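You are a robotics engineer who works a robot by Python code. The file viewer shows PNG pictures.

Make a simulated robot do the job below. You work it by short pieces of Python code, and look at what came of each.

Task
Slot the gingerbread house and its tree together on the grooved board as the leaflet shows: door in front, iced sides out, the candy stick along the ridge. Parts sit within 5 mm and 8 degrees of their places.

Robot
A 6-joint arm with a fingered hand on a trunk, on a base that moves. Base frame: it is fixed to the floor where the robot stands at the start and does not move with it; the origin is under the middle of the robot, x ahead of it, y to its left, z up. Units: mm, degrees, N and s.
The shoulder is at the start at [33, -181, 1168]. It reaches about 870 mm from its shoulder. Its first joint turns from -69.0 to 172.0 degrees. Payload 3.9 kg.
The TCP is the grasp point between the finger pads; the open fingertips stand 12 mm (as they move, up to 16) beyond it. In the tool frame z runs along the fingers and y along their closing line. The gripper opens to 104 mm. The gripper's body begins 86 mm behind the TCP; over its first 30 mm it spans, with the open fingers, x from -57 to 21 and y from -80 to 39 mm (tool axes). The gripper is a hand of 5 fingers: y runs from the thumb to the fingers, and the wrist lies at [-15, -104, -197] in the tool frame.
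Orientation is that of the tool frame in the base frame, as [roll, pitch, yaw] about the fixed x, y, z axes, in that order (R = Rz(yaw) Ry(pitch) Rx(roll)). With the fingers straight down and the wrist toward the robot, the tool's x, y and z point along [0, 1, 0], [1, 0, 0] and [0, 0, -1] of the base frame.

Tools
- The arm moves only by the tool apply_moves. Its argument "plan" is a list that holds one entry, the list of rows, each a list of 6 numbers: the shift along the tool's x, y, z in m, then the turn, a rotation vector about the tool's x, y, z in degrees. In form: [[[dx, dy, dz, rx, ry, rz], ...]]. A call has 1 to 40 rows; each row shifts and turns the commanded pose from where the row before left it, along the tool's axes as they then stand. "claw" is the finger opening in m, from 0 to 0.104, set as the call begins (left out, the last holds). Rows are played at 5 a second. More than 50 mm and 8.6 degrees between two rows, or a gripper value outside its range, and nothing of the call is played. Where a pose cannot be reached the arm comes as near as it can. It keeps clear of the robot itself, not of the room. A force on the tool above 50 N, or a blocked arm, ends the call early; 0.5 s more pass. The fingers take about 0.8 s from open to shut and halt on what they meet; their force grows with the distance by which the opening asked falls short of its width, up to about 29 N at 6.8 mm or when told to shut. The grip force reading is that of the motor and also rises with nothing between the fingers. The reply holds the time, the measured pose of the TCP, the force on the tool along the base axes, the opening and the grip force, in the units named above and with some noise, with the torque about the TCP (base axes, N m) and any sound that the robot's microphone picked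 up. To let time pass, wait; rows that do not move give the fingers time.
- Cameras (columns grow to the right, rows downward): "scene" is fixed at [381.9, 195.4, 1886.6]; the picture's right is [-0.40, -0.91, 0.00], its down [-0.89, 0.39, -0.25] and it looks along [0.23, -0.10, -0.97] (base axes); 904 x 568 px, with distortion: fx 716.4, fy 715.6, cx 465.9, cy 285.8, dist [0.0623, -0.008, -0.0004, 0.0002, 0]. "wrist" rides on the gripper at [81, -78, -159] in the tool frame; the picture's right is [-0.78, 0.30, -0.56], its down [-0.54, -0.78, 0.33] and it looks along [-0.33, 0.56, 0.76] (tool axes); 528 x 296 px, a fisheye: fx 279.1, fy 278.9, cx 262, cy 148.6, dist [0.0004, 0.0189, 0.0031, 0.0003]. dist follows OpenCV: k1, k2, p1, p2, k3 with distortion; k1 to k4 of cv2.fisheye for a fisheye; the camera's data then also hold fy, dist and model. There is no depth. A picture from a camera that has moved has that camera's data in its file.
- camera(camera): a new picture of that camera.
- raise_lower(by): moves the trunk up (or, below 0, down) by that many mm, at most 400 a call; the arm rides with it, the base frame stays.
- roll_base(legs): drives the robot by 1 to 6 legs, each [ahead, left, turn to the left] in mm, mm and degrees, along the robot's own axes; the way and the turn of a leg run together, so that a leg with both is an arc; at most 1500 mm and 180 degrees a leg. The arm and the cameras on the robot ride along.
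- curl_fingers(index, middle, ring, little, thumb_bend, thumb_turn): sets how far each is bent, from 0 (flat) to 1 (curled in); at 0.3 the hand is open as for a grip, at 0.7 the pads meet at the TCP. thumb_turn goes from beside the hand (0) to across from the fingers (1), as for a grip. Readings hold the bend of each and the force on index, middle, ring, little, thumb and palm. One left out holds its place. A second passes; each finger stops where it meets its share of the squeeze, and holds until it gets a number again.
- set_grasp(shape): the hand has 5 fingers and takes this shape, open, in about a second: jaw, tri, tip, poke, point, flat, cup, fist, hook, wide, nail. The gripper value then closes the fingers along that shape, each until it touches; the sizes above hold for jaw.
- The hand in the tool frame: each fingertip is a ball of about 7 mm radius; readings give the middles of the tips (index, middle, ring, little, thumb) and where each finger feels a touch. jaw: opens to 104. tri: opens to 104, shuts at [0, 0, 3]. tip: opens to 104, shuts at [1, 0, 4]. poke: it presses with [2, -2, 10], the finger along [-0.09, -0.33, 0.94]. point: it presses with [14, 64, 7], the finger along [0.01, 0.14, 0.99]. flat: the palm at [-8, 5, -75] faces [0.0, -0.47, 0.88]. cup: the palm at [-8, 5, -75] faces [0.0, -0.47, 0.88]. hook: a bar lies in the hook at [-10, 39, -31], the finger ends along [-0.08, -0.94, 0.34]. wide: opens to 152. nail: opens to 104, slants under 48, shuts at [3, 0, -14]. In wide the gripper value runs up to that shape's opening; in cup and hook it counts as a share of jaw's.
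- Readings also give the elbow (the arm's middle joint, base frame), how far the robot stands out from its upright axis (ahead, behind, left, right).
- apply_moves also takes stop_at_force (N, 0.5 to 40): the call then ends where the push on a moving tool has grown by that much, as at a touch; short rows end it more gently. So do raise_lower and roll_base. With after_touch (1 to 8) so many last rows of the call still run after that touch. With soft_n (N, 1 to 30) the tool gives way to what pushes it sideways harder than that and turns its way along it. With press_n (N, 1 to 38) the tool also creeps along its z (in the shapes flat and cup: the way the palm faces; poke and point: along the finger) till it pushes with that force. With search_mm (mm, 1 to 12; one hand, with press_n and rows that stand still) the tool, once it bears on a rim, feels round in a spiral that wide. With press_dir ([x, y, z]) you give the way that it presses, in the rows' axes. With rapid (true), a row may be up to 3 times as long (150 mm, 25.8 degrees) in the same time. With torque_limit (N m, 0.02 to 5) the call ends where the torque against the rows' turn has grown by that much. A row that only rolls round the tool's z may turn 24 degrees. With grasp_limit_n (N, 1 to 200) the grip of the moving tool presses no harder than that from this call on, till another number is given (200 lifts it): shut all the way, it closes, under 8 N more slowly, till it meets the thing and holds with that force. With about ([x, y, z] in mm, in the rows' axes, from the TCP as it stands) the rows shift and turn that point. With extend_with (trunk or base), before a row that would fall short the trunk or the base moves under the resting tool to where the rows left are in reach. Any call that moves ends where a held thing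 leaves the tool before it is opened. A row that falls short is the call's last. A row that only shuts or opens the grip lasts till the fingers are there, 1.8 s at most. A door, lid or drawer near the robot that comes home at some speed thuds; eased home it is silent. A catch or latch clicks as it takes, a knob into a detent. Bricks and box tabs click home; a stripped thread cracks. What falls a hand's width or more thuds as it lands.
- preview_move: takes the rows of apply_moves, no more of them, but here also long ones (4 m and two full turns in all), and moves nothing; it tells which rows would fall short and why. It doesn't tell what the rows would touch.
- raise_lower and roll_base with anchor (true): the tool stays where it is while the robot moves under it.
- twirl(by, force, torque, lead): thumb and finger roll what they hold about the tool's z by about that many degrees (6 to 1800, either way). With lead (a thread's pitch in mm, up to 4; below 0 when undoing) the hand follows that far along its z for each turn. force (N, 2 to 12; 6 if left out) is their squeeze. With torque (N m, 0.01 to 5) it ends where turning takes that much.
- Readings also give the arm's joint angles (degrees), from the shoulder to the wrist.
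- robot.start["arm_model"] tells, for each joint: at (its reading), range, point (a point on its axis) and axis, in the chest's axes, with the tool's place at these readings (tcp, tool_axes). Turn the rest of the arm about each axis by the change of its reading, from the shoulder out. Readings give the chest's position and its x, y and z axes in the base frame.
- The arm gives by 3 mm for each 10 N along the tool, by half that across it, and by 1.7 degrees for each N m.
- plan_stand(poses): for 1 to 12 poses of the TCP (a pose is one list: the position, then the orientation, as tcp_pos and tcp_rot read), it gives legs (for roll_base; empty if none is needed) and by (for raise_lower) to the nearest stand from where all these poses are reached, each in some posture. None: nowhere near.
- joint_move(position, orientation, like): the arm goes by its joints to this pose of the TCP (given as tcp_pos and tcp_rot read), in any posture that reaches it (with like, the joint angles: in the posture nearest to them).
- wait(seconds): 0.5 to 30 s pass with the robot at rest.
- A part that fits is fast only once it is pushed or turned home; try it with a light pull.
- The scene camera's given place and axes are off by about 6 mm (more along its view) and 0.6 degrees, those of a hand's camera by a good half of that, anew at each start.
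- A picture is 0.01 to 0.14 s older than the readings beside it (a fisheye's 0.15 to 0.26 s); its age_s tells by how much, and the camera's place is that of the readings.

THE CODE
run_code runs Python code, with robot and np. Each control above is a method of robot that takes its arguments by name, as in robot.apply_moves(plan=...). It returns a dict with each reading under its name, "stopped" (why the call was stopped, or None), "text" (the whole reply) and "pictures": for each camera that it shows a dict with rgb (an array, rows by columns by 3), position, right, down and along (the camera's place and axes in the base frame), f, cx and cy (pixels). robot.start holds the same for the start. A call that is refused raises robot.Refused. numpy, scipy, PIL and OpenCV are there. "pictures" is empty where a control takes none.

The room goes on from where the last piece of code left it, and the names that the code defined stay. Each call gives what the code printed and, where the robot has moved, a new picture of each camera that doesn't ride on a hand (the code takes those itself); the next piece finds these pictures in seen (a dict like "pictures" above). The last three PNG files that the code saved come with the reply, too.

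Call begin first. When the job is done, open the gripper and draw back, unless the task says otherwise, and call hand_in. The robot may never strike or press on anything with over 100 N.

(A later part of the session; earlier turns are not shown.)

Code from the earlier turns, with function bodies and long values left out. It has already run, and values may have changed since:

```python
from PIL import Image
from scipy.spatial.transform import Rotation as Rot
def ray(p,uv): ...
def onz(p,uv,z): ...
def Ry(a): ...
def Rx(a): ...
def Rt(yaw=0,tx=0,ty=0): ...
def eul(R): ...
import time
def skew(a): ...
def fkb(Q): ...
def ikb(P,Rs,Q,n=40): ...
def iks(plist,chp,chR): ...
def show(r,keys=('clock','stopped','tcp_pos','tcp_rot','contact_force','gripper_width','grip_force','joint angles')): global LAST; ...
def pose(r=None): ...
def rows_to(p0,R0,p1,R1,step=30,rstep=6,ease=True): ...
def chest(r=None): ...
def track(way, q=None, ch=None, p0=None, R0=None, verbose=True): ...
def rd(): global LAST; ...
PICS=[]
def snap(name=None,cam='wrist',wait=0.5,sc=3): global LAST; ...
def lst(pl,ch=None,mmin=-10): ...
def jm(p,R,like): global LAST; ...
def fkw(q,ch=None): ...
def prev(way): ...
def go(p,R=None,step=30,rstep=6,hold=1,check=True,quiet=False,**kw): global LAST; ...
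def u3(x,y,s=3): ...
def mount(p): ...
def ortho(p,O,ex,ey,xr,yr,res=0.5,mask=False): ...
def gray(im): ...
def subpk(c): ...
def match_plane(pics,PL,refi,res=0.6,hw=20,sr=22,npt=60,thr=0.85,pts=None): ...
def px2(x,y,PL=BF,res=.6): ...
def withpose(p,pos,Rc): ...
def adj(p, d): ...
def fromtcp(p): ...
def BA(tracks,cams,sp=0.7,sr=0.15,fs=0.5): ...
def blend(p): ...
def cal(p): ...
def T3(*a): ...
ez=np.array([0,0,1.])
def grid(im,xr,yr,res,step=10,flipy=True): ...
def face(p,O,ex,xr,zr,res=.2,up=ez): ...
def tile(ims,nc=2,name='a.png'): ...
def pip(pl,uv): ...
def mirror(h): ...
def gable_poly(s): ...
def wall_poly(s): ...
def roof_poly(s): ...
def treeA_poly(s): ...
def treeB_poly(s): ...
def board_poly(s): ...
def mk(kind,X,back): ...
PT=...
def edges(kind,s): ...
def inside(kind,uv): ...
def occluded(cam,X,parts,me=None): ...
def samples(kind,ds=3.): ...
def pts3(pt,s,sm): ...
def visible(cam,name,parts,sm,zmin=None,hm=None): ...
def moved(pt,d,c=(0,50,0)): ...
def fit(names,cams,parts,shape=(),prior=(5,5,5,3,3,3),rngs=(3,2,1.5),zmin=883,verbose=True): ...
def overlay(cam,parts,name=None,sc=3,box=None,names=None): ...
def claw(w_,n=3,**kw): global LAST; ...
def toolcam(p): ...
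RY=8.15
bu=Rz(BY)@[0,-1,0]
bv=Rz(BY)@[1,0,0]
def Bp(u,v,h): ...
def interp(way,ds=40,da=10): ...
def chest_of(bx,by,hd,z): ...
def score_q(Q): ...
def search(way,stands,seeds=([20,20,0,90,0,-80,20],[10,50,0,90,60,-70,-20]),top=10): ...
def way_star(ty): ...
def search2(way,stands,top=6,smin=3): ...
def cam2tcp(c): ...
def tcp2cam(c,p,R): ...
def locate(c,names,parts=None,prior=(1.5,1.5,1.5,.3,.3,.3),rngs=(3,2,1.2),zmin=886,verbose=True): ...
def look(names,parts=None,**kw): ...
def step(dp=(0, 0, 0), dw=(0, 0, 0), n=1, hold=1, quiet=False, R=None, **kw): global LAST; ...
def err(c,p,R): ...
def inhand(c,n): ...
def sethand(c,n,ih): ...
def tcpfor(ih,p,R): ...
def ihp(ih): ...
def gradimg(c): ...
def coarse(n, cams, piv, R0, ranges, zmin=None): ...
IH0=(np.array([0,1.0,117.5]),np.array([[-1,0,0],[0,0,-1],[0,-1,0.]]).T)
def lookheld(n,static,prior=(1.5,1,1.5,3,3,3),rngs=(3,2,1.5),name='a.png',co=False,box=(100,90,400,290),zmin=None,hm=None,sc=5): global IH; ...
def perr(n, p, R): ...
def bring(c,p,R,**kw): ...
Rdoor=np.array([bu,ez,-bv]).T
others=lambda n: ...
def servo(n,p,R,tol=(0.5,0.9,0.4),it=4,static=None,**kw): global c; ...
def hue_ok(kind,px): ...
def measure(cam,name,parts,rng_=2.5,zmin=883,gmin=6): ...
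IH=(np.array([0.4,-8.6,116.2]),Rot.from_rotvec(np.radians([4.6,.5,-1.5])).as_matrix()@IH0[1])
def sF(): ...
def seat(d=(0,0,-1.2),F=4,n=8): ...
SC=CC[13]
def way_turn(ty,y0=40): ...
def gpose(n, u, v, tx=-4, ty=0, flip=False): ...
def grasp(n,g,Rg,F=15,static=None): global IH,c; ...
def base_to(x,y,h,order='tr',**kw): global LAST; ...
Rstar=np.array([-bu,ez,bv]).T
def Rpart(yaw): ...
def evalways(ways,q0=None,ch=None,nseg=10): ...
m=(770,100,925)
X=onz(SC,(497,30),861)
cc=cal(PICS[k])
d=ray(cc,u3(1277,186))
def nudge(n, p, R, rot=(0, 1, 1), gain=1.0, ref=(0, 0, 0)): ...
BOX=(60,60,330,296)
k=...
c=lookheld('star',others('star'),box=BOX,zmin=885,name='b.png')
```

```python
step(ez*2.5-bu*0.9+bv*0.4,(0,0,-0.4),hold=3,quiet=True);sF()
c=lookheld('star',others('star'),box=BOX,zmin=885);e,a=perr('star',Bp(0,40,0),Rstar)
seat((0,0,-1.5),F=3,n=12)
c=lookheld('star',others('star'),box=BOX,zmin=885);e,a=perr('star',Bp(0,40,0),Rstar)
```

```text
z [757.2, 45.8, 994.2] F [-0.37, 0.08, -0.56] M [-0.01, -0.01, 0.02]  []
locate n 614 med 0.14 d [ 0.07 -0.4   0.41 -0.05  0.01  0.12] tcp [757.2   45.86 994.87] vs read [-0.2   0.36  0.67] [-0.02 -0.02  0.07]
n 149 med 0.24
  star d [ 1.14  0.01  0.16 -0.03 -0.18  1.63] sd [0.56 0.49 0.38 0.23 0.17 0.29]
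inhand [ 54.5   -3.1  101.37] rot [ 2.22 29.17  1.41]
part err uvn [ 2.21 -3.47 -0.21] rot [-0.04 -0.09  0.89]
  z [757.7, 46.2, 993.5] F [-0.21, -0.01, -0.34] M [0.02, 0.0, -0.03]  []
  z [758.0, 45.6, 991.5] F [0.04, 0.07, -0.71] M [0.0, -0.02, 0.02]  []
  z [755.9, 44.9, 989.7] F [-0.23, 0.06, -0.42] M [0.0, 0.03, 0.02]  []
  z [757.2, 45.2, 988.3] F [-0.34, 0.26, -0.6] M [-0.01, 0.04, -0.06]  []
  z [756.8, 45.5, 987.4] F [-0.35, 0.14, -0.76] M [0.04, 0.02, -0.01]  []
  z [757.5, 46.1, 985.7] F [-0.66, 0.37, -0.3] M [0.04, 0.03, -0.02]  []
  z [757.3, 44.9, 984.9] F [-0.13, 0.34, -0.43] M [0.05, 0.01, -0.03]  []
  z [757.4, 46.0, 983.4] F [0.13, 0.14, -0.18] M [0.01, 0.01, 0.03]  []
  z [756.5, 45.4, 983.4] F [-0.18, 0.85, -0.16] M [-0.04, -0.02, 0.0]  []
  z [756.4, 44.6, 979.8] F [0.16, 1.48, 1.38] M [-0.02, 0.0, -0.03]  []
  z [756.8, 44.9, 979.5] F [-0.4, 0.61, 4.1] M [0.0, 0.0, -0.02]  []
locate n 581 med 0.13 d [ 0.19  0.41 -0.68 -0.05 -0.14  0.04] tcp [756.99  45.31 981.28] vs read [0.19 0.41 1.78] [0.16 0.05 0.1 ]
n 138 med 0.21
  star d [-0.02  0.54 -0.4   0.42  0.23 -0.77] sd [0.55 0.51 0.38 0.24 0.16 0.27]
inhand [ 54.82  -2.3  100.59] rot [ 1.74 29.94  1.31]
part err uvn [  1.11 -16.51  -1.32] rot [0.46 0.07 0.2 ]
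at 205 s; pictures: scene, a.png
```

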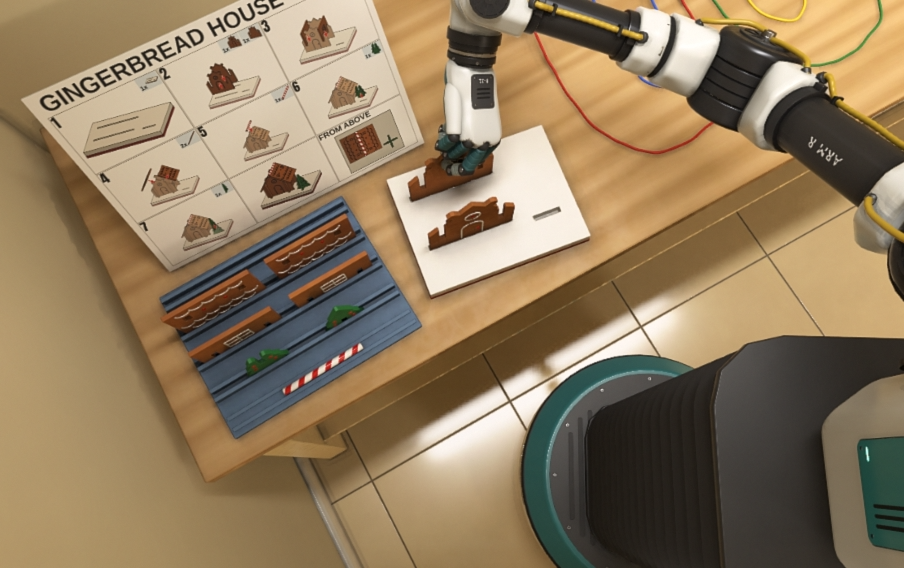

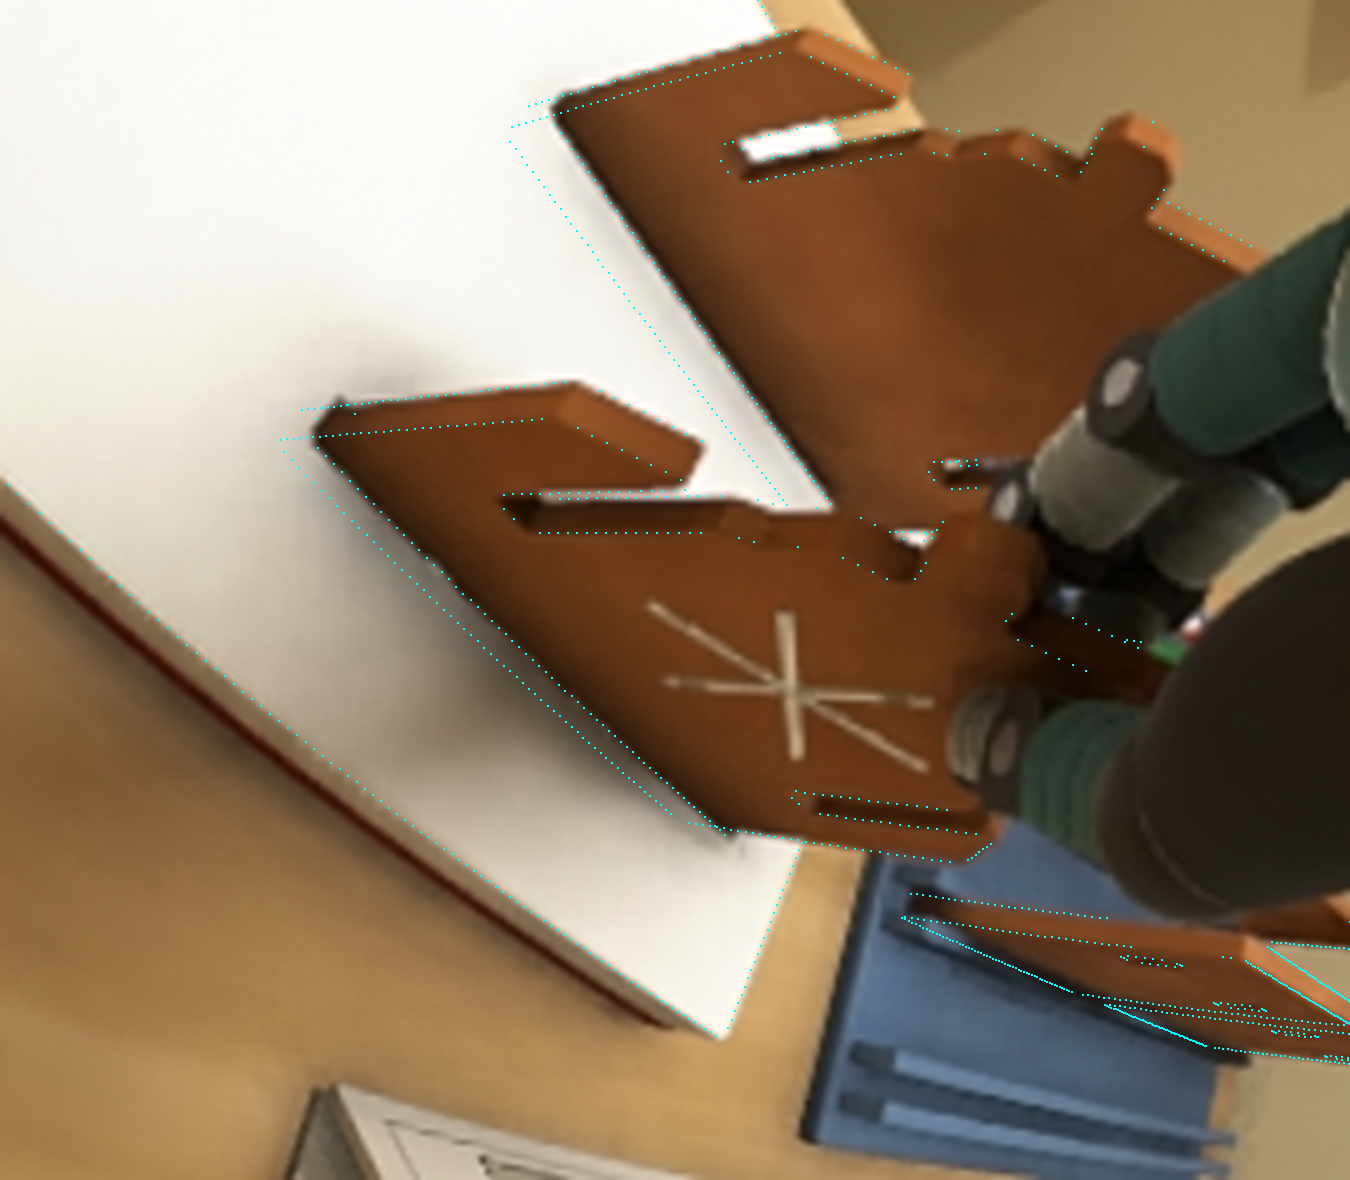

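```python
step(ez*2,hold=2,quiet=True);sF()
claw(14,n=3);claw(30,n=3)
step((0,0,50),n=5)
VV=[look(others('star'))]
go((770,100,1045),Rt(140,-3,-30));VV.append(look(others('star')))
go((770,100,1045),Rt(100,-3,-25));VV.append(look(others('star')))
go((740,100,1045),Rt(60,-3,-15));VV.append(look(others('star')))
go((700,100,1045),Rt(20,-3,0));VV.append(look(others('star')))
fit(['door','star'],VV,PT,prior=(1,1,1,2,1,1),zmin=886)
perr('door',Bp(0,-40,0),Rdoor);perr('star',Bp(0,40,0),Rstar)
overlay(VV[2],PT,'a.png');overlay(VV[4],PT,'b.png');
```

```text
z [756.9, 44.7, 979.9] F [-0.39, 0.96, 1.31] M [-0.01, 0.03, -0.01]  []
w 14.4 F 0.0 [0.1, 0.0, 0.1, 0.0, 0.1, 0.0] [[8.8, 14.3, 4.3], [-8.9, 13.9, 3.8], [-25.8, -7.6, -56.1], [-36.2, -7.4, -63.1], [-0.1, -14.2, 2.9]] [-1.3, 0.0, -0.1] None
w 29.5 F 0.1 [0.0, 0.0, 0.0, 0.0, 0.0, 0.0] [[8.8, 21.2, 4.0], [-8.1, 21.0, 4.3], [-25.8, -7.6, -56.1], [-35.0, -7.9, -62.4], [-0.5, -21.7, 3.3]] [1.3, 0.1, -0.3] None
{'stopped': None, 'tcp_pos': [757.4, 46.1, 1030.5], 'tcp_rot': [178.1, 30.0, -91.8], 'contact_force': [0.9, 0.0, -0.1], 'mean force': None, 'gripper_width': 29.5, 'grip_force': 0.1}
locate n 532 med 0.11 d [ 0.16 -1.17  0.19 -0.01 -0.03  0.01] tcp [ 756.23   45.11 1031.65] vs read [-1.07 -0.89  1.25] [0.05 0.03 0.01]
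{'clock': 212.6, 'stopped': None, 'tcp_pos': [768.5, 99.7, 1046.8], 'tcp_rot': [176.7, 29.7, -131.7], 'contact_force': [0.5, -0.2, -0.5], 'gripper_width': 29.5, 'grip_force': 0.0, 'joint angles': [11.8, 60.3, 0.0, 102.6, 88.5, -65.9, -74.7]}
locate n 786 med 0.22 d [-1.26 -0.67 -0.41  0.15 -0.18  0.06] tcp [ 768.37   98.64 1046.78] vs read [-0.13 -0.96 -0.12] [ 0.16 -0.08 -0.05]
{'clock': 216.0, 'stopped': None, 'tcp_pos': [771.1, 99.0, 1044.2], 'tcp_rot': [176.3, 24.8, -171.6], 'contact_force': [-0.8, -0.2, -0.1], 'gripper_width': 29.5, 'grip_force': 0.1, 'joint angles': [8.0, 48.5, 0.0, 114.7, 44.0, -68.0, -22.9]}
locate n 780 med 0.13 d [-0.29 -1.41 -0.54  0.18 -0.04 -0.03] tcp [ 770.42   99.34 1044.14] vs read [-0.78  0.34 -0.06] [-0.04 -0.06 -0.13]
{'clock': 218.6, 'stopped': None, 'tcp_pos': [740.9, 99.7, 1044.2], 'tcp_rot': [176.9, 15.1, 149.1], 'contact_force': [0.0, -0.5, 0.3], 'gripper_width': 29.5, 'grip_force': 0.1, 'joint angles': [17.7, 22.9, 0.0, 114.6, 5.9, -92.8, 3.5]}
locate n 569 med 0.17 d [-0.87 -1.03  0.27  0.06  0.07  0.02] tcp [ 740.31  101.34 1043.77] vs read [-0.49  1.64 -0.43] [-0.1   0.03  0.01]
{'clock': 221.3, 'stopped': None, 'tcp_pos': [698.1, 102.0, 1044.3], 'tcp_rot': [177.0, 0.0, 110.2], 'contact_force': [-0.9, -0.2, 0.5], 'gripper_width': 29.5, 'grip_force': 0.0, 'joint angles': [20.9, 8.1, 0.0, 113.3, -19.6, -103.0, 34.1]}
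locate n 733 med 0.11 d [ 1.24  2.07 -1.3  -0.25  0.18  0.48] tcp [ 699.19  101.76 1045.69] vs read [-0.61 -1.14  1.49] [-0.06  0.06  0.68]
n 1276 med 0.2
  door d [ 0.19 -0.07 -0.09  0.07 -0.13  0.25] sd [0.05 0.09 0.06 0.06 0.05 0.08]
  star d [-1.37  1.25  0.69 -0.38  0.19 -0.12] sd [0.05 0.09 0.05 0.07 0.05 0.08]
part err uvn [  0.42 -15.24   0.12] rot [ 0.    0.04 -0.05]
part err uvn [ -0.36 -15.27  -0.29] rot [0.08 0.26 0.09]
at 222 s; pictures: scene, a.png, b.png
```

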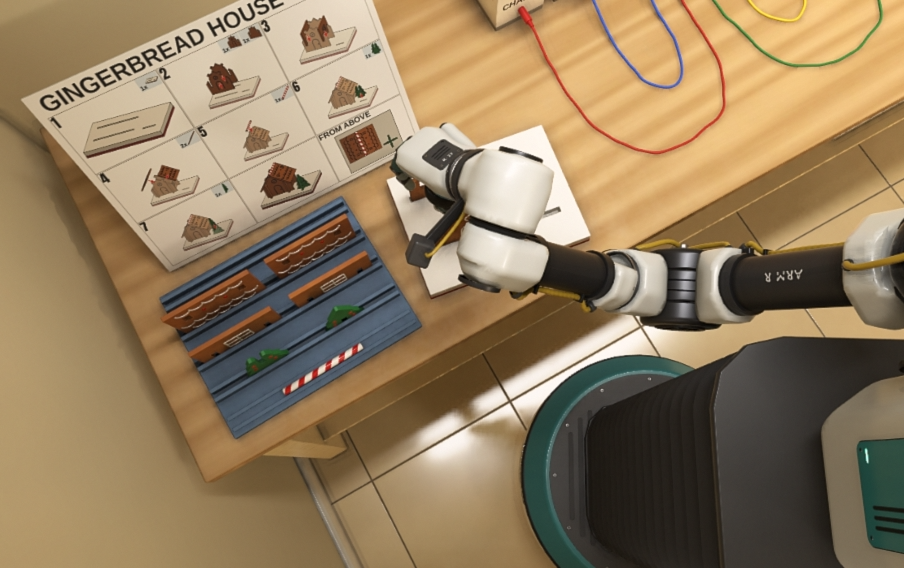

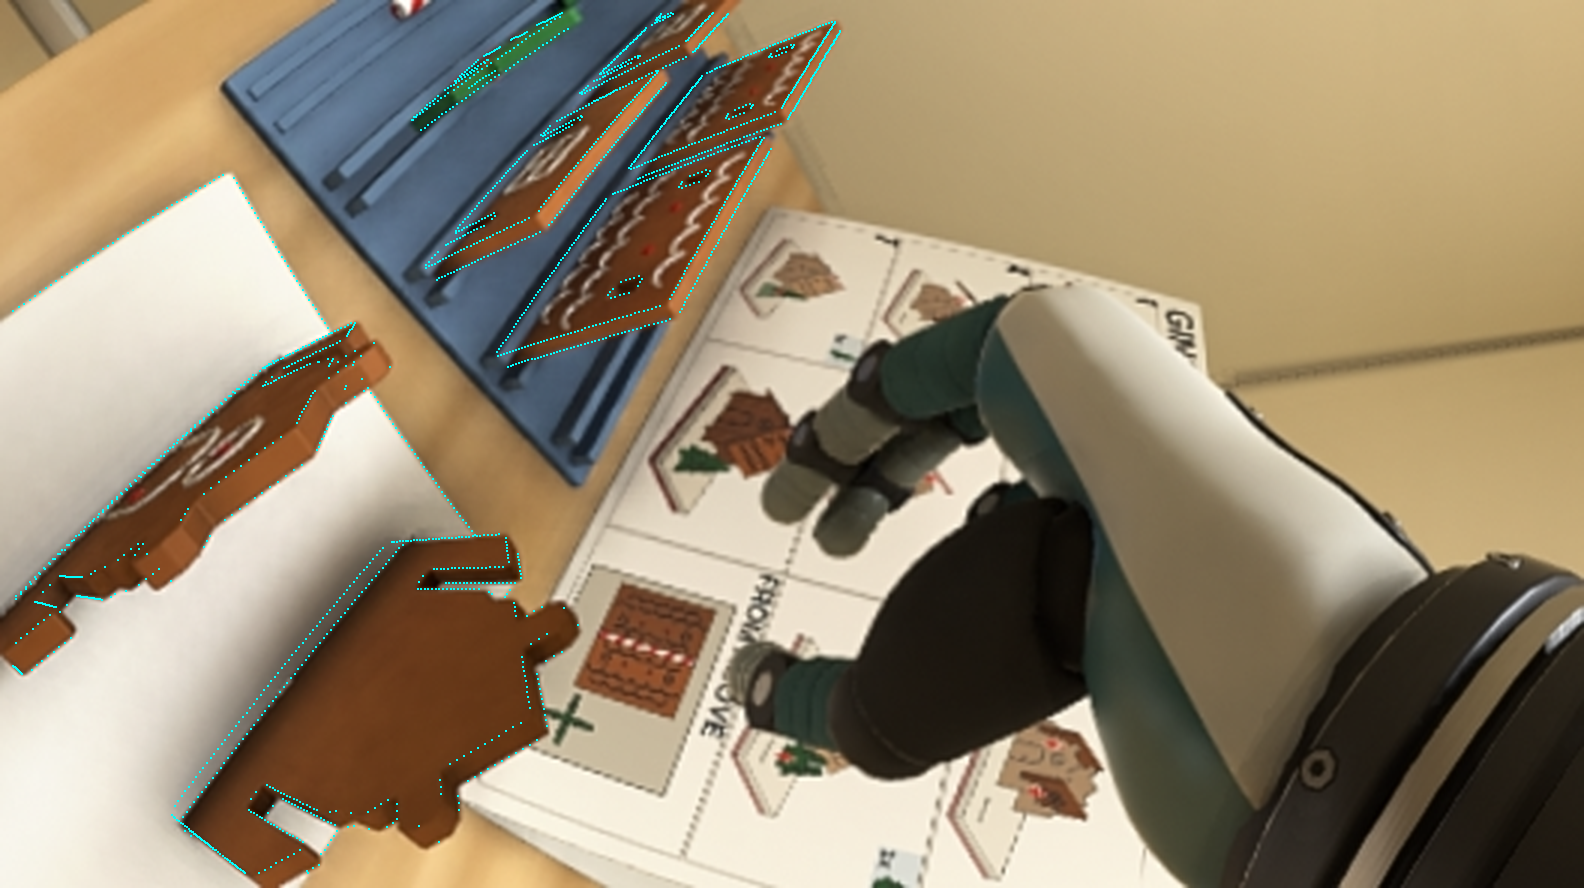

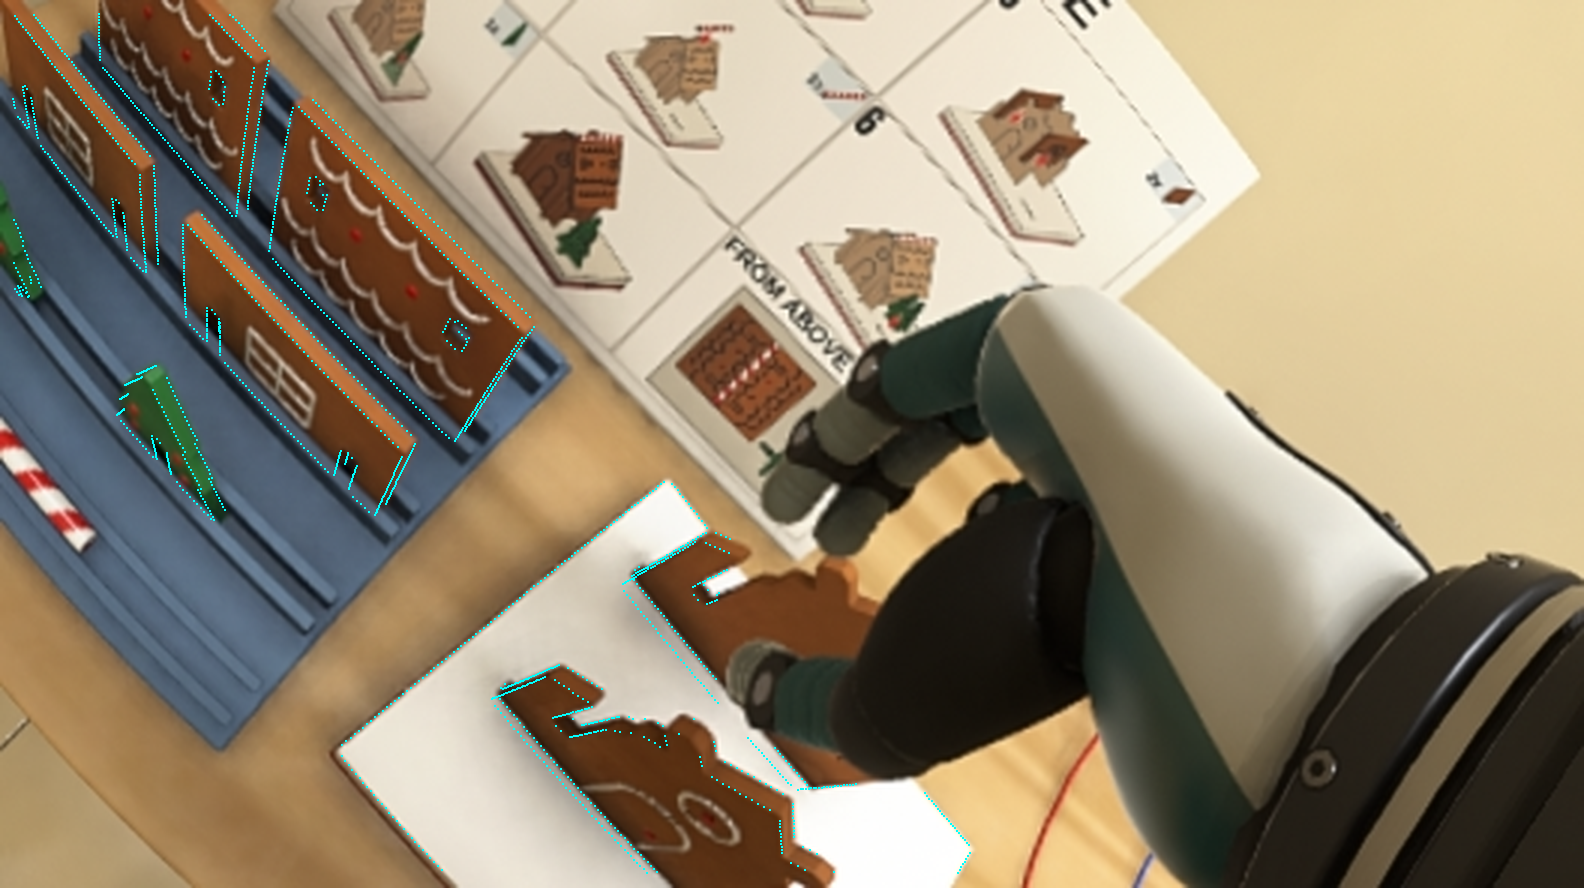

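```python
RwR=np.array([bv,ez,bu]).T;RwL=np.array([-bv,ez,-bu]).T
print(np.linalg.det(RwR),np.linalg.det(RwL))
def ih_of(u,v,tx=-4,ty=0):
    R=IH0[1].T@Ry(ty)@Rx(tx);g=np.array([u,v,0])-R@[0,0.5,2.5]
    return -R.T@g,R.T
def wallway(n,Rw,uu,yaw,ty=0,ug=-15):
    ih=ih_of(ug,62,-4,ty);p=PT[n]['p']
    return [tcpfor(ih,*x) for x in [(p,Rpart(RY)),(p+[0,0,25],Rpart(RY)),(np.r_[p[:2],1010]*.5+Bp(uu,0,130)*.5,Rpart(yaw/2)),(Bp(uu,0,125),Rw),(Bp(uu,0,0),Rw)]]
ST4=[(bx,by,hd,z) for bx in (80,150,220) for by in (-100,0,80,150,210) for hd in (-20,0,15,30,45,60,80) for z in (1200,1270,1335)]
t=time.time()
print('right wall');search(wallway('wallL',RwR,44,90),ST4,top=4);search(wallway('wallR',RwR,44,90),ST4,top=4)
print('left wall');search2(wallway('wallR',RwL,-44,-90),ST4,smin=-8,top=8)
print('left wall place only');search2(wallway('wallR',RwL,-44,-90)[::-1][:2],ST4,smin=0,top=12)
print(time.time()-t)
```

```text
1.0 1.0
right wall
(80, 0, 45, 1270) -7.5 [ 59. -17.  30. -44. -64.  60.] [  3.  68. 100.  92. -62. -39.]
(80, 210, 30, 1335) -11.1 [ 29. -20.  68. -39. -63.  33.] [ 19.  52.  71.  88. -84. -72.]
(80, 210, 30, 1270) -13.4 [ 33. -23.  78. -39. -73.  27.] [ 18.  61.  80.  96. -84. -64.]
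(80, 150, 30, 1335) -13.9 [ 37. -23.  52. -45. -59.  43.] [ 21.  46.  77.  81. -84. -65.]
(80, 210, 30, 1335) 5.3 [ 19.  -4.  89. -19. -71.  22.] [ 19.  52.  71.  88. -84. -72.]
(80, 210, 30, 1270) 4.7 [ 24.  -5.  98. -19. -82.  18.] [ 18.  61.  80.  96. -84. -64.]
(80, 210, 30, 1200) 4.1 [ 32.  -6. 105. -20. -94.  14.] [ 19.  72.  87. 106. -83. -59.]
(80, 0, 45, 1335) 1.9 [ 33.  -8.  65. -34. -67.  44.] [  5.  55.  92.  83. -66. -45.]
left wall
(80, 150, 60, 1270) 11.2 [ -47.  135.  107. -133.   43.  -47.] [-50. 118.  72. -76.  80. -35.]
(80, 80, 60, 1270) 7.9 [-54. 133. 114.  33. -50. 148.] [-57. 137.  89. 119. -70. 164.]
(80, 80, 60, 1200) 6.4 [-36. 126. 123.  42. -57. 133.] [-39. 131.  96. 113. -82. 166.]
(80, 210, 45, 1200) 5.8 [-36. 124. 126.  32. -53. 127.] [-42. 138.  97. 109. -75. 159.]
(80, -100, 80, 1200) 5.0 [-39. 125. 108.  57. -57. 132.] [-42. 125.  81. 121. -89. 167.]
(80, 210, 45, 1270) 4.1 [-54. 132. 117.  21. -47. 145.] [-59. 143.  90. 114. -65. 159.]
(80, 150, 60, 1270) 3.5 [-46. 109. 121.  25. -60. 131.] [-46. 118.  97.  99. -80. 168.]
(80, -100, 80, 1270) 2.9 [-57. 132. 101.  53. -47. 144.] [-63. 132.  71. 132. -78. 161.]
left wall place only
(220, 80, 60, 1270) 17.1 [-49. 130.  98. -70.  75. -10.] [-24. 123. 103. -73.  98. -13.]
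(150, 210, 45, 1200) 14.7 [-36. 129.  91. -78.  84. -30.] [-17. 129.  91. -78. 100. -39.]
(220, 210, 45, 1270) 14.6 [-48. 132. 101. -78.  72. -16.] [-23. 125. 106. -80.  94. -22.]
(150, 80, 60, 1270) 13.6 [-52. 129.  83. -67.  77. -23.] [-29. 124.  88. -73.  97. -25.]
(80, 210, 45, 1200) 13.4 [-45. 133.  73. -70.  80. -44.] [-29. 134.  73. -73.  95. -51.]
(220, -100, 80, 1270) 12.9 [-52. 125.  84. -59.  81. -10.] [-28. 120.  89. -65. 102.  -8.]
(150, 210, 45, 1270) 12.8 [-53. 134.  85. -72.  72. -29.] [-31. 130.  90. -76.  90. -35.]
(80, 150, 60, 1270) 11.2 [-50. 118.  72. -76.  80. -35.] [-22. 111.  77. -90. 104. -39.]
(80, 80, 60, 1200) 11.2 [-43. 126.  72. -70.  88. -36.] [-25. 127.  72. -74. 104. -42.]
(150, -100, 80, 1270) 9.9 [-56. 124.  70. -58.  84. -22.] [-32. 119.  74. -68. 103. -21.]
(80, 210, 45, 1200) 9.0 [-42. 138.  97. 109. -75. 159.] [-26. 138.  97. 112. -90. 151.]
(220, 210, 45, 1200) 8.4 [-29. 124. 107. -82.  88. -18.] [ -7. 123. 107. -79. 107. -27.]
10.036333799362183
at 222 s; pictures: none, as the robot has not moved
```

```python
ST5=[(bx,by,hd,z) for bx in (70,110,150,190) for by in (60,100,140,180,220) for hd in (50,56,62,68,74) for z in (1230,1270,1310)]
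print('left wall');search(wallway('wallR',RwL,-44,-90),ST5,([-47,135,0,107,-133,43,-47],),top=6)
ww=wallway('wallL',RwR,44,90)
ST6=[(bx,by,hd,z) for bx in (20,70,120,170) for by in (-60,0,60,120,180) for hd in (30,40,50,60,70) for z in (1270,1325)]
print('pick wallL');a=search(ww[:2]+[(ww[0][0]+[0,-100,130],ww[0][1])],ST6,top=5)
print('place right');b=search([((690,150,1075),Rt(20,-4))]+ww[3:],ST6,top=5)
for s in sorted(a,key=lambda s:-min(a[s],b[s]))[:5]: print(s,a[s],b[s])
```

```text
left wall
(70, 220, 50, 1230) 13.2 [ -38.  134.  109. -130.   40.  -60.] [-46. 124.  71. -76.  81. -43.]
(70, 100, 62, 1230) 10.7 [ -41.  136.  103. -120.   42.  -59.] [-45. 121.  70. -73.  86. -36.]
(70, 180, 56, 1270) 10.5 [ -48.  136.  106. -134.   40.  -48.] [-54. 122.  69. -73.  77. -39.]
(70, 60, 68, 1270) 10.4 [ -50.  137.   97. -122.   40.  -52.] [-55. 119.  65. -68.  82. -35.]
(70, 180, 56, 1230) 10.3 [ -35.  127.  109. -128.   45.  -64.] [-42. 118.  73. -80.  85. -39.]
(70, 140, 62, 1270) 9.8 [ -46.  131.  105. -131.   43.  -52.] [-50. 116.  69. -76.  81. -36.]
pick wallL
(20, 0, 70, 1325) 19.3 [ 44.  13.  45. -25. -66.  60.] [ 32.  26.  87. -10. -96.  49.]
(20, -60, 70, 1270) 18.2 [ 60.  10.  29. -30. -65.  62.] [ 48.  19.  76. -18. -97.  44.]
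(20, 180, 60, 1325) 17.4 [ 21.  17.  82. -15. -77.  49.] [ 11.  43. 112.  11. -98.  57.]
(20, 120, 60, 1325) 16.6 [ 31.  10.  69. -22. -73.  50.] [ 24.  27. 102.  -4. -98.  45.]
(20, 60, 60, 1325) 15.8 [ 41.   6.  52. -28. -67.  54.] [ 34.  17.  90. -14. -95.  41.]
place right
(20, 120, 40, 1325) 24.1 [ 27.  29. 104.  15. -91.  22.] [ 23.  54.  65.  86. -81. -68.]
(20, -60, 50, 1325) 24.0 [ 38.  14.  88.  -5. -89.  23.] [ 20.  48.  76.  76. -73. -50.]
(20, 60, 40, 1325) 23.9 [ 34.  16.  96.   3. -91.  17.] [ 27.  46.  68.  78. -82. -62.]
(70, 180, 30, 1325) 19.4 [ 25.  20. 111.  13. -96.  14.] [ 23.  49.  72.  83. -86. -69.]
(70, -60, 50, 1325) 19.4 [ 33.   9.  98. -10. -94.  23.] [  7.  54.  92.  80. -65. -40.]
(20, 120, 40, 1325) -0.8404426391345226 24.081315040073036
(20, 120, 40, 1270) -1.8396413176405986 15.595942913713316
(20, 60, 40, 1270) -4.397724909670989 15.373104130660863
(20, 180, 30, 1325) -6.672246452157292 12.829769747420954
(70, 60, 40, 1325) -7.815029355424027 18.238516916624064
at 222 s; pictures: none, as the robot has not moved
```

```python
step((0,0,20),n=2,quiet=True)
base_to(30,100,60,order='rt')
g,Rg=gpose('wallL',-15,62);print(g,eul(Rg))
w_=[(g+[0,0,110],Rg),(g,Rg)]
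track(w_);print(prev(w_)['text'])
go(g+[0,0,100],Rg);claw(24);go(g+[0,0,45],Rg)
c=look(list(PT));print(err(c,g+[0,0,45],Rg));overlay(c,PT,'a.png');
```

```text
{'stopped': None, 'tcp_pos': [562.9, 332.4, 1065.7], 'tcp_rot': [177.1, 0.1, 104.3], 'robot x, y, heading': [32.8, 101.7, 59.6], 'chest position': [18.5, 72.0, 1324.1], 'joint angles': [23.6, 8.1, 0.0, 113.8, -20.0, -106.1, 33.0], 'contact_force': [0.5, -0.2, -0.5]}
[660.59 420.5  930.46] [176.     0.    98.11]
[ 660.59  420.5  1040.46] margin 13 err 0.0 [ 40.   8.  76. -23. -87.  43.]
[660.59 420.5  930.46] margin 31 err 0.0 [ 34.   8.  65. -25. -72.  51.]
every row is in reach
fingertips at the last pose, as now bent (base frame): [[682.0, 431.0, 928.0], [684.0, 413.0, 928.0], [653.0, 392.0, 986.0], [654.0, 381.0, 992.0], [639.0, 414.0, 926.0]]
{'clock': 228.7, 'stopped': None, 'tcp_pos': [661.1, 419.1, 1031.3], 'tcp_rot': [176.1, -0.3, 98.0], 'contact_force': [-0.9, -0.1, -0.5], 'gripper_width': 29.5, 'grip_force': 0.1, 'joint angles': [39.0, 8.5, 0.0, 77.4, -22.5, -87.1, 43.1]}
w 22.8 F 0.1 [0.0, 0.0, 0.0, 0.1, 0.0, 0.0] [[8.2, 17.5, 3.8], [-8.9, 18.4, 3.7], [-25.4, -7.8, -55.5], [-35.0, -7.9, -62.4], [-0.9, -19.6, 2.8]] [-0.1, 0.2, -0.4] None
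{'clock': 230.7, 'stopped': None, 'tcp_pos': [659.1, 419.1, 975.0], 'tcp_rot': [175.8, 0.2, 98.0], 'contact_force': [0.0, -0.2, 1.1], 'gripper_width': 22.2, 'grip_force': 0.0, 'joint angles': [35.0, 7.8, 0.0, 73.0, -23.8, -79.8, 46.9]}
locate n 245 med 0.17 d [ 0.01  0.6   0.97  0.08 -0.2  -0.01] tcp [660.27 417.3  974.86] vs read [ 0.77 -1.8  -0.14] [-0.16 -0.02 -0.14]
(array([0.32, 3.21, 0.6 ]), array([0.33, 0.25, 0.15]))
at 231 s; pictures: scene, a.png
```

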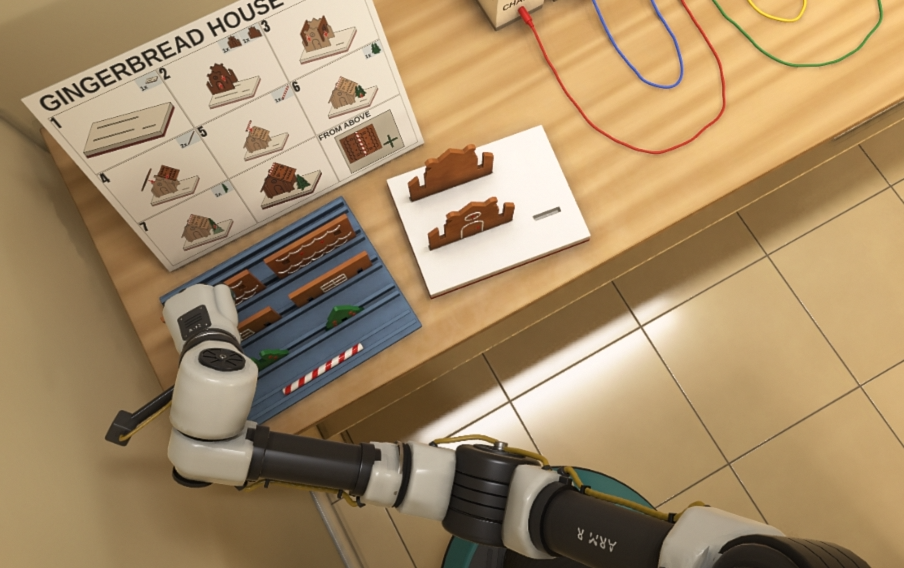

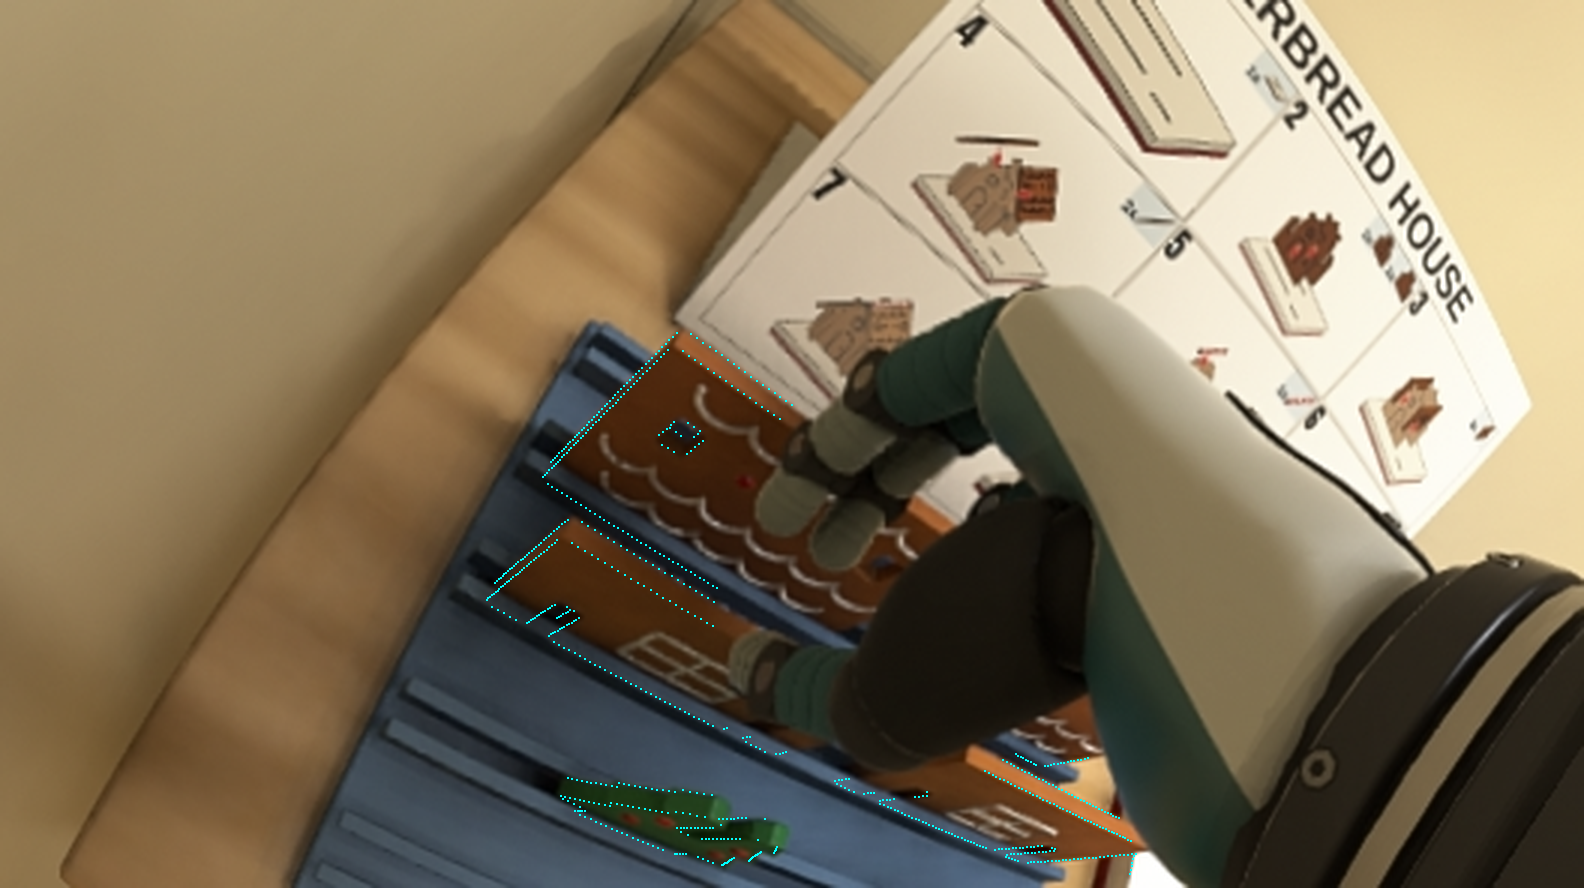

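```python
tc=tcp2cam(c,np.zeros(3),np.eye(3))
def onx(uv,x):
    d=ray(tc,uv);return tc['position']+d*(x-tc['position'][0])/d[0]
print('DIP',onx(u3(797,452),16),'PIP',onx(u3(865,378),17),'thumb IP',onx(u3(760,682),9))
im=grid(ortho(tc,np.array([9.,0,0]),np.array([0,1.,0]),np.array([0,0,1.]),(-90,80),(-110,25),.15),(-90,80),(-110,25),.15,flipy=False)
Image.fromarray(im).save('a.png')
```

```text
DIP [16.   25.48 -8.53] PIP [ 17.    36.42 -31.11] thumb IP [  9.   -31.39 -15.72]
at 231 s; pictures: a.png
```

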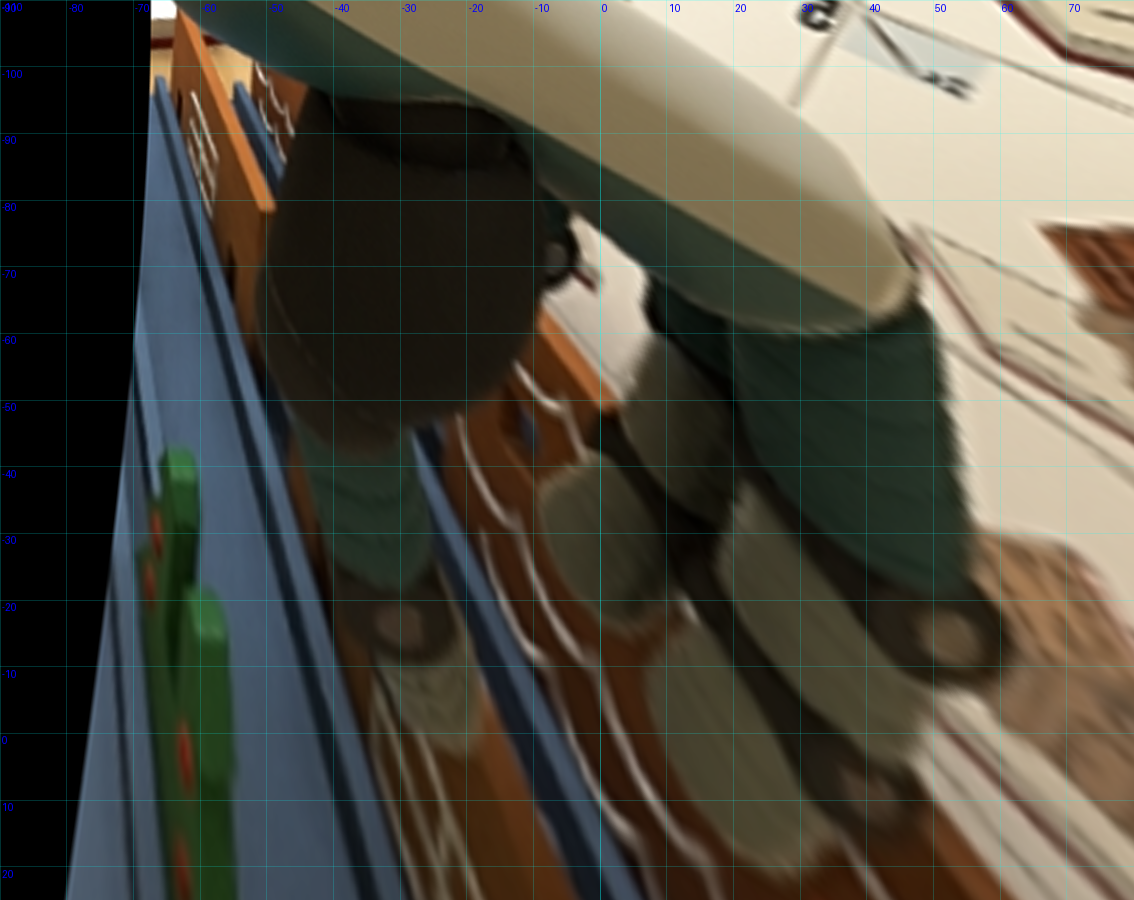

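```python
claw(16)
g,Rg=gpose('wallL',-15,63,tx=-8)
dp,dw=err(c,g+[0,0,22],Rg);step(dp,dw,n=4,stop_at_force=3,hold=2)
c=look(list(PT));print(err(c,g+[0,0,22],Rg))
def grasp(n,g,Rg,F=15,static=None,sf=3.5):
    global c,IH
    dp,dw=err(c,g,Rg);r=step(dp,dw,n=max(2,int(np.linalg.norm(dp)/5)),stop_at_force=sf,hold=2)
    print(r['finger forces'])
    if r['stopped']: raise RuntimeError('stopped on descent')
    c=look(static or list(PT));dp,dw=err(c,g,Rg);print(dp,dw)
    if np.abs(dp).max()>0.8: step(dp,hold=2,quiet=True)
    claw(12,n=3,grasp_limit_n=F);claw(0,n=5,grasp_limit_n=F)
    c=look([k for k in (static or PT) if k!=n]);IH=inhand(c,n);ihp(IH)
grasp('wallL',g,Rg,F=18)
step((0,0,20),n=4,stop_at_force=6);step((0,0,20),n=2)
c=lookheld('wallL',others('wallL'),co=True)
```

```text
w 14.5 F 0.1 [0.0, 0.0, 0.1, 0.2, 0.1, 0.0] [[8.7, 15.0, 4.0], [-9.1, 14.4, 5.1], [-25.7, -6.4, -55.1], [-35.0, -7.9, -62.4], [0.3, -15.8, 2.8]] [0.4, 0.4, 0.3] None
{'stopped': None, 'tcp_pos': [658.7, 422.9, 952.4], 'tcp_rot': [172.3, 0.2, 98.5], 'contact_force': [-0.9, -0.3, 0.5], 'mean force': [0.09, 0.23, -0.14], 'gripper_width': 14.4, 'grip_force': 0.1}
locate n 210 med 0.17 d [ 0.36 -0.41  1.22 -0.   -0.18 -0.1 ] tcp [660.56 421.86 952.93] vs read [ 2.06 -0.84  0.53] [-0.07 -0.13 -0.13]
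(array([-0.13, -1.38,  0.48]), array([ 0.31, -0.14, -0.26]))
{'stopped': None, 'tcp_pos': [658.7, 422.1, 931.7], 'tcp_rot': [172.1, -0.2, 98.1], 'contact_force': [-0.1, 0.5, 0.5], 'mean force': [-0.18, 0.26, -0.33], 'gripper_width': 14.4, 'grip_force': 0.2}
[0.0, 0.0, 0.0, 0.1, 0.0, 0.0]
locate n 172 med 0.19 d [ 0.22 -0.2   1.2  -0.06 -0.16 -0.11] tcp [660.47 421.49 932.24] vs read [ 1.87 -0.61  0.44] [ 0.06 -0.17 -0.18]
[-0.05 -1.01 -0.83] [-0.25  0.05  0.19]
w 10.1 F 0.0 [0.0, 0.1, 0.0, 0.0, 0.1, 0.0] [[8.6, 13.2, 4.4], [-8.9, 12.9, 4.0], [-25.7, -6.4, -55.1], [-35.0, -7.9, -62.4], [-0.3, -13.2, 3.0]] [-0.5, 0.9, -0.2] None
w 1.3 F 18.3 [8.9, 8.1, 0.1, 0.0, 17.2, 0.0] [[8.8, 8.5, 4.1], [-10.3, 9.9, 4.3], [-25.0, -6.5, -63.7], [-36.4, -6.7, -68.6], [-0.7, -8.1, 3.0]] [0.0, -0.1, -0.1] None
locate n 127 med 0.25 d [ 0.11 -0.38  1.55  0.08 -0.22 -0.26] tcp [661.09 420.2  931.02] vs read [ 0.79 -0.7  -0.38] [ 0.09 -0.11 -0.31]
inhand [-14.94  -8.77  64.35] rot [ 8.03 -0.25 -0.34]
{'stopped': None, 'tcp_pos': [660.6, 421.5, 952.1], 'tcp_rot': [172.2, -0.4, 98.0], 'contact_force': [1.5, 0.5, 0.6], 'mean force': None, 'gripper_width': 1.2, 'grip_force': 17.9}
{'stopped': None, 'tcp_pos': [659.7, 420.1, 971.2], 'tcp_rot': [172.2, -0.3, 98.1], 'contact_force': [-0.3, -0.4, 0.3], 'mean force': None, 'gripper_width': 1.2, 'grip_force': 17.9}
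locate n 235 med 0.15 d [-0.01  0.56  1.44  0.07 -0.19 -0.11] tcp [661.72 418.99 970.54] vs read [ 0.42 -1.11 -0.86] [-0.07 -0.12 -0.23]
coarse (np.float64(-4.0), np.float64(-3.0), np.float64(1.5))
n 103 med 0.17
  wallL d [ 0.42  0.5  -0.3  -1.36  1.02 -1.57] sd [0.19 0.75 0.44 0.25 0.25 0.27]
inhand [-16.97  -5.73  63.5 ] rot [ 5.4  -1.52  0.46]
at 243 s; pictures: scene, a.png
```

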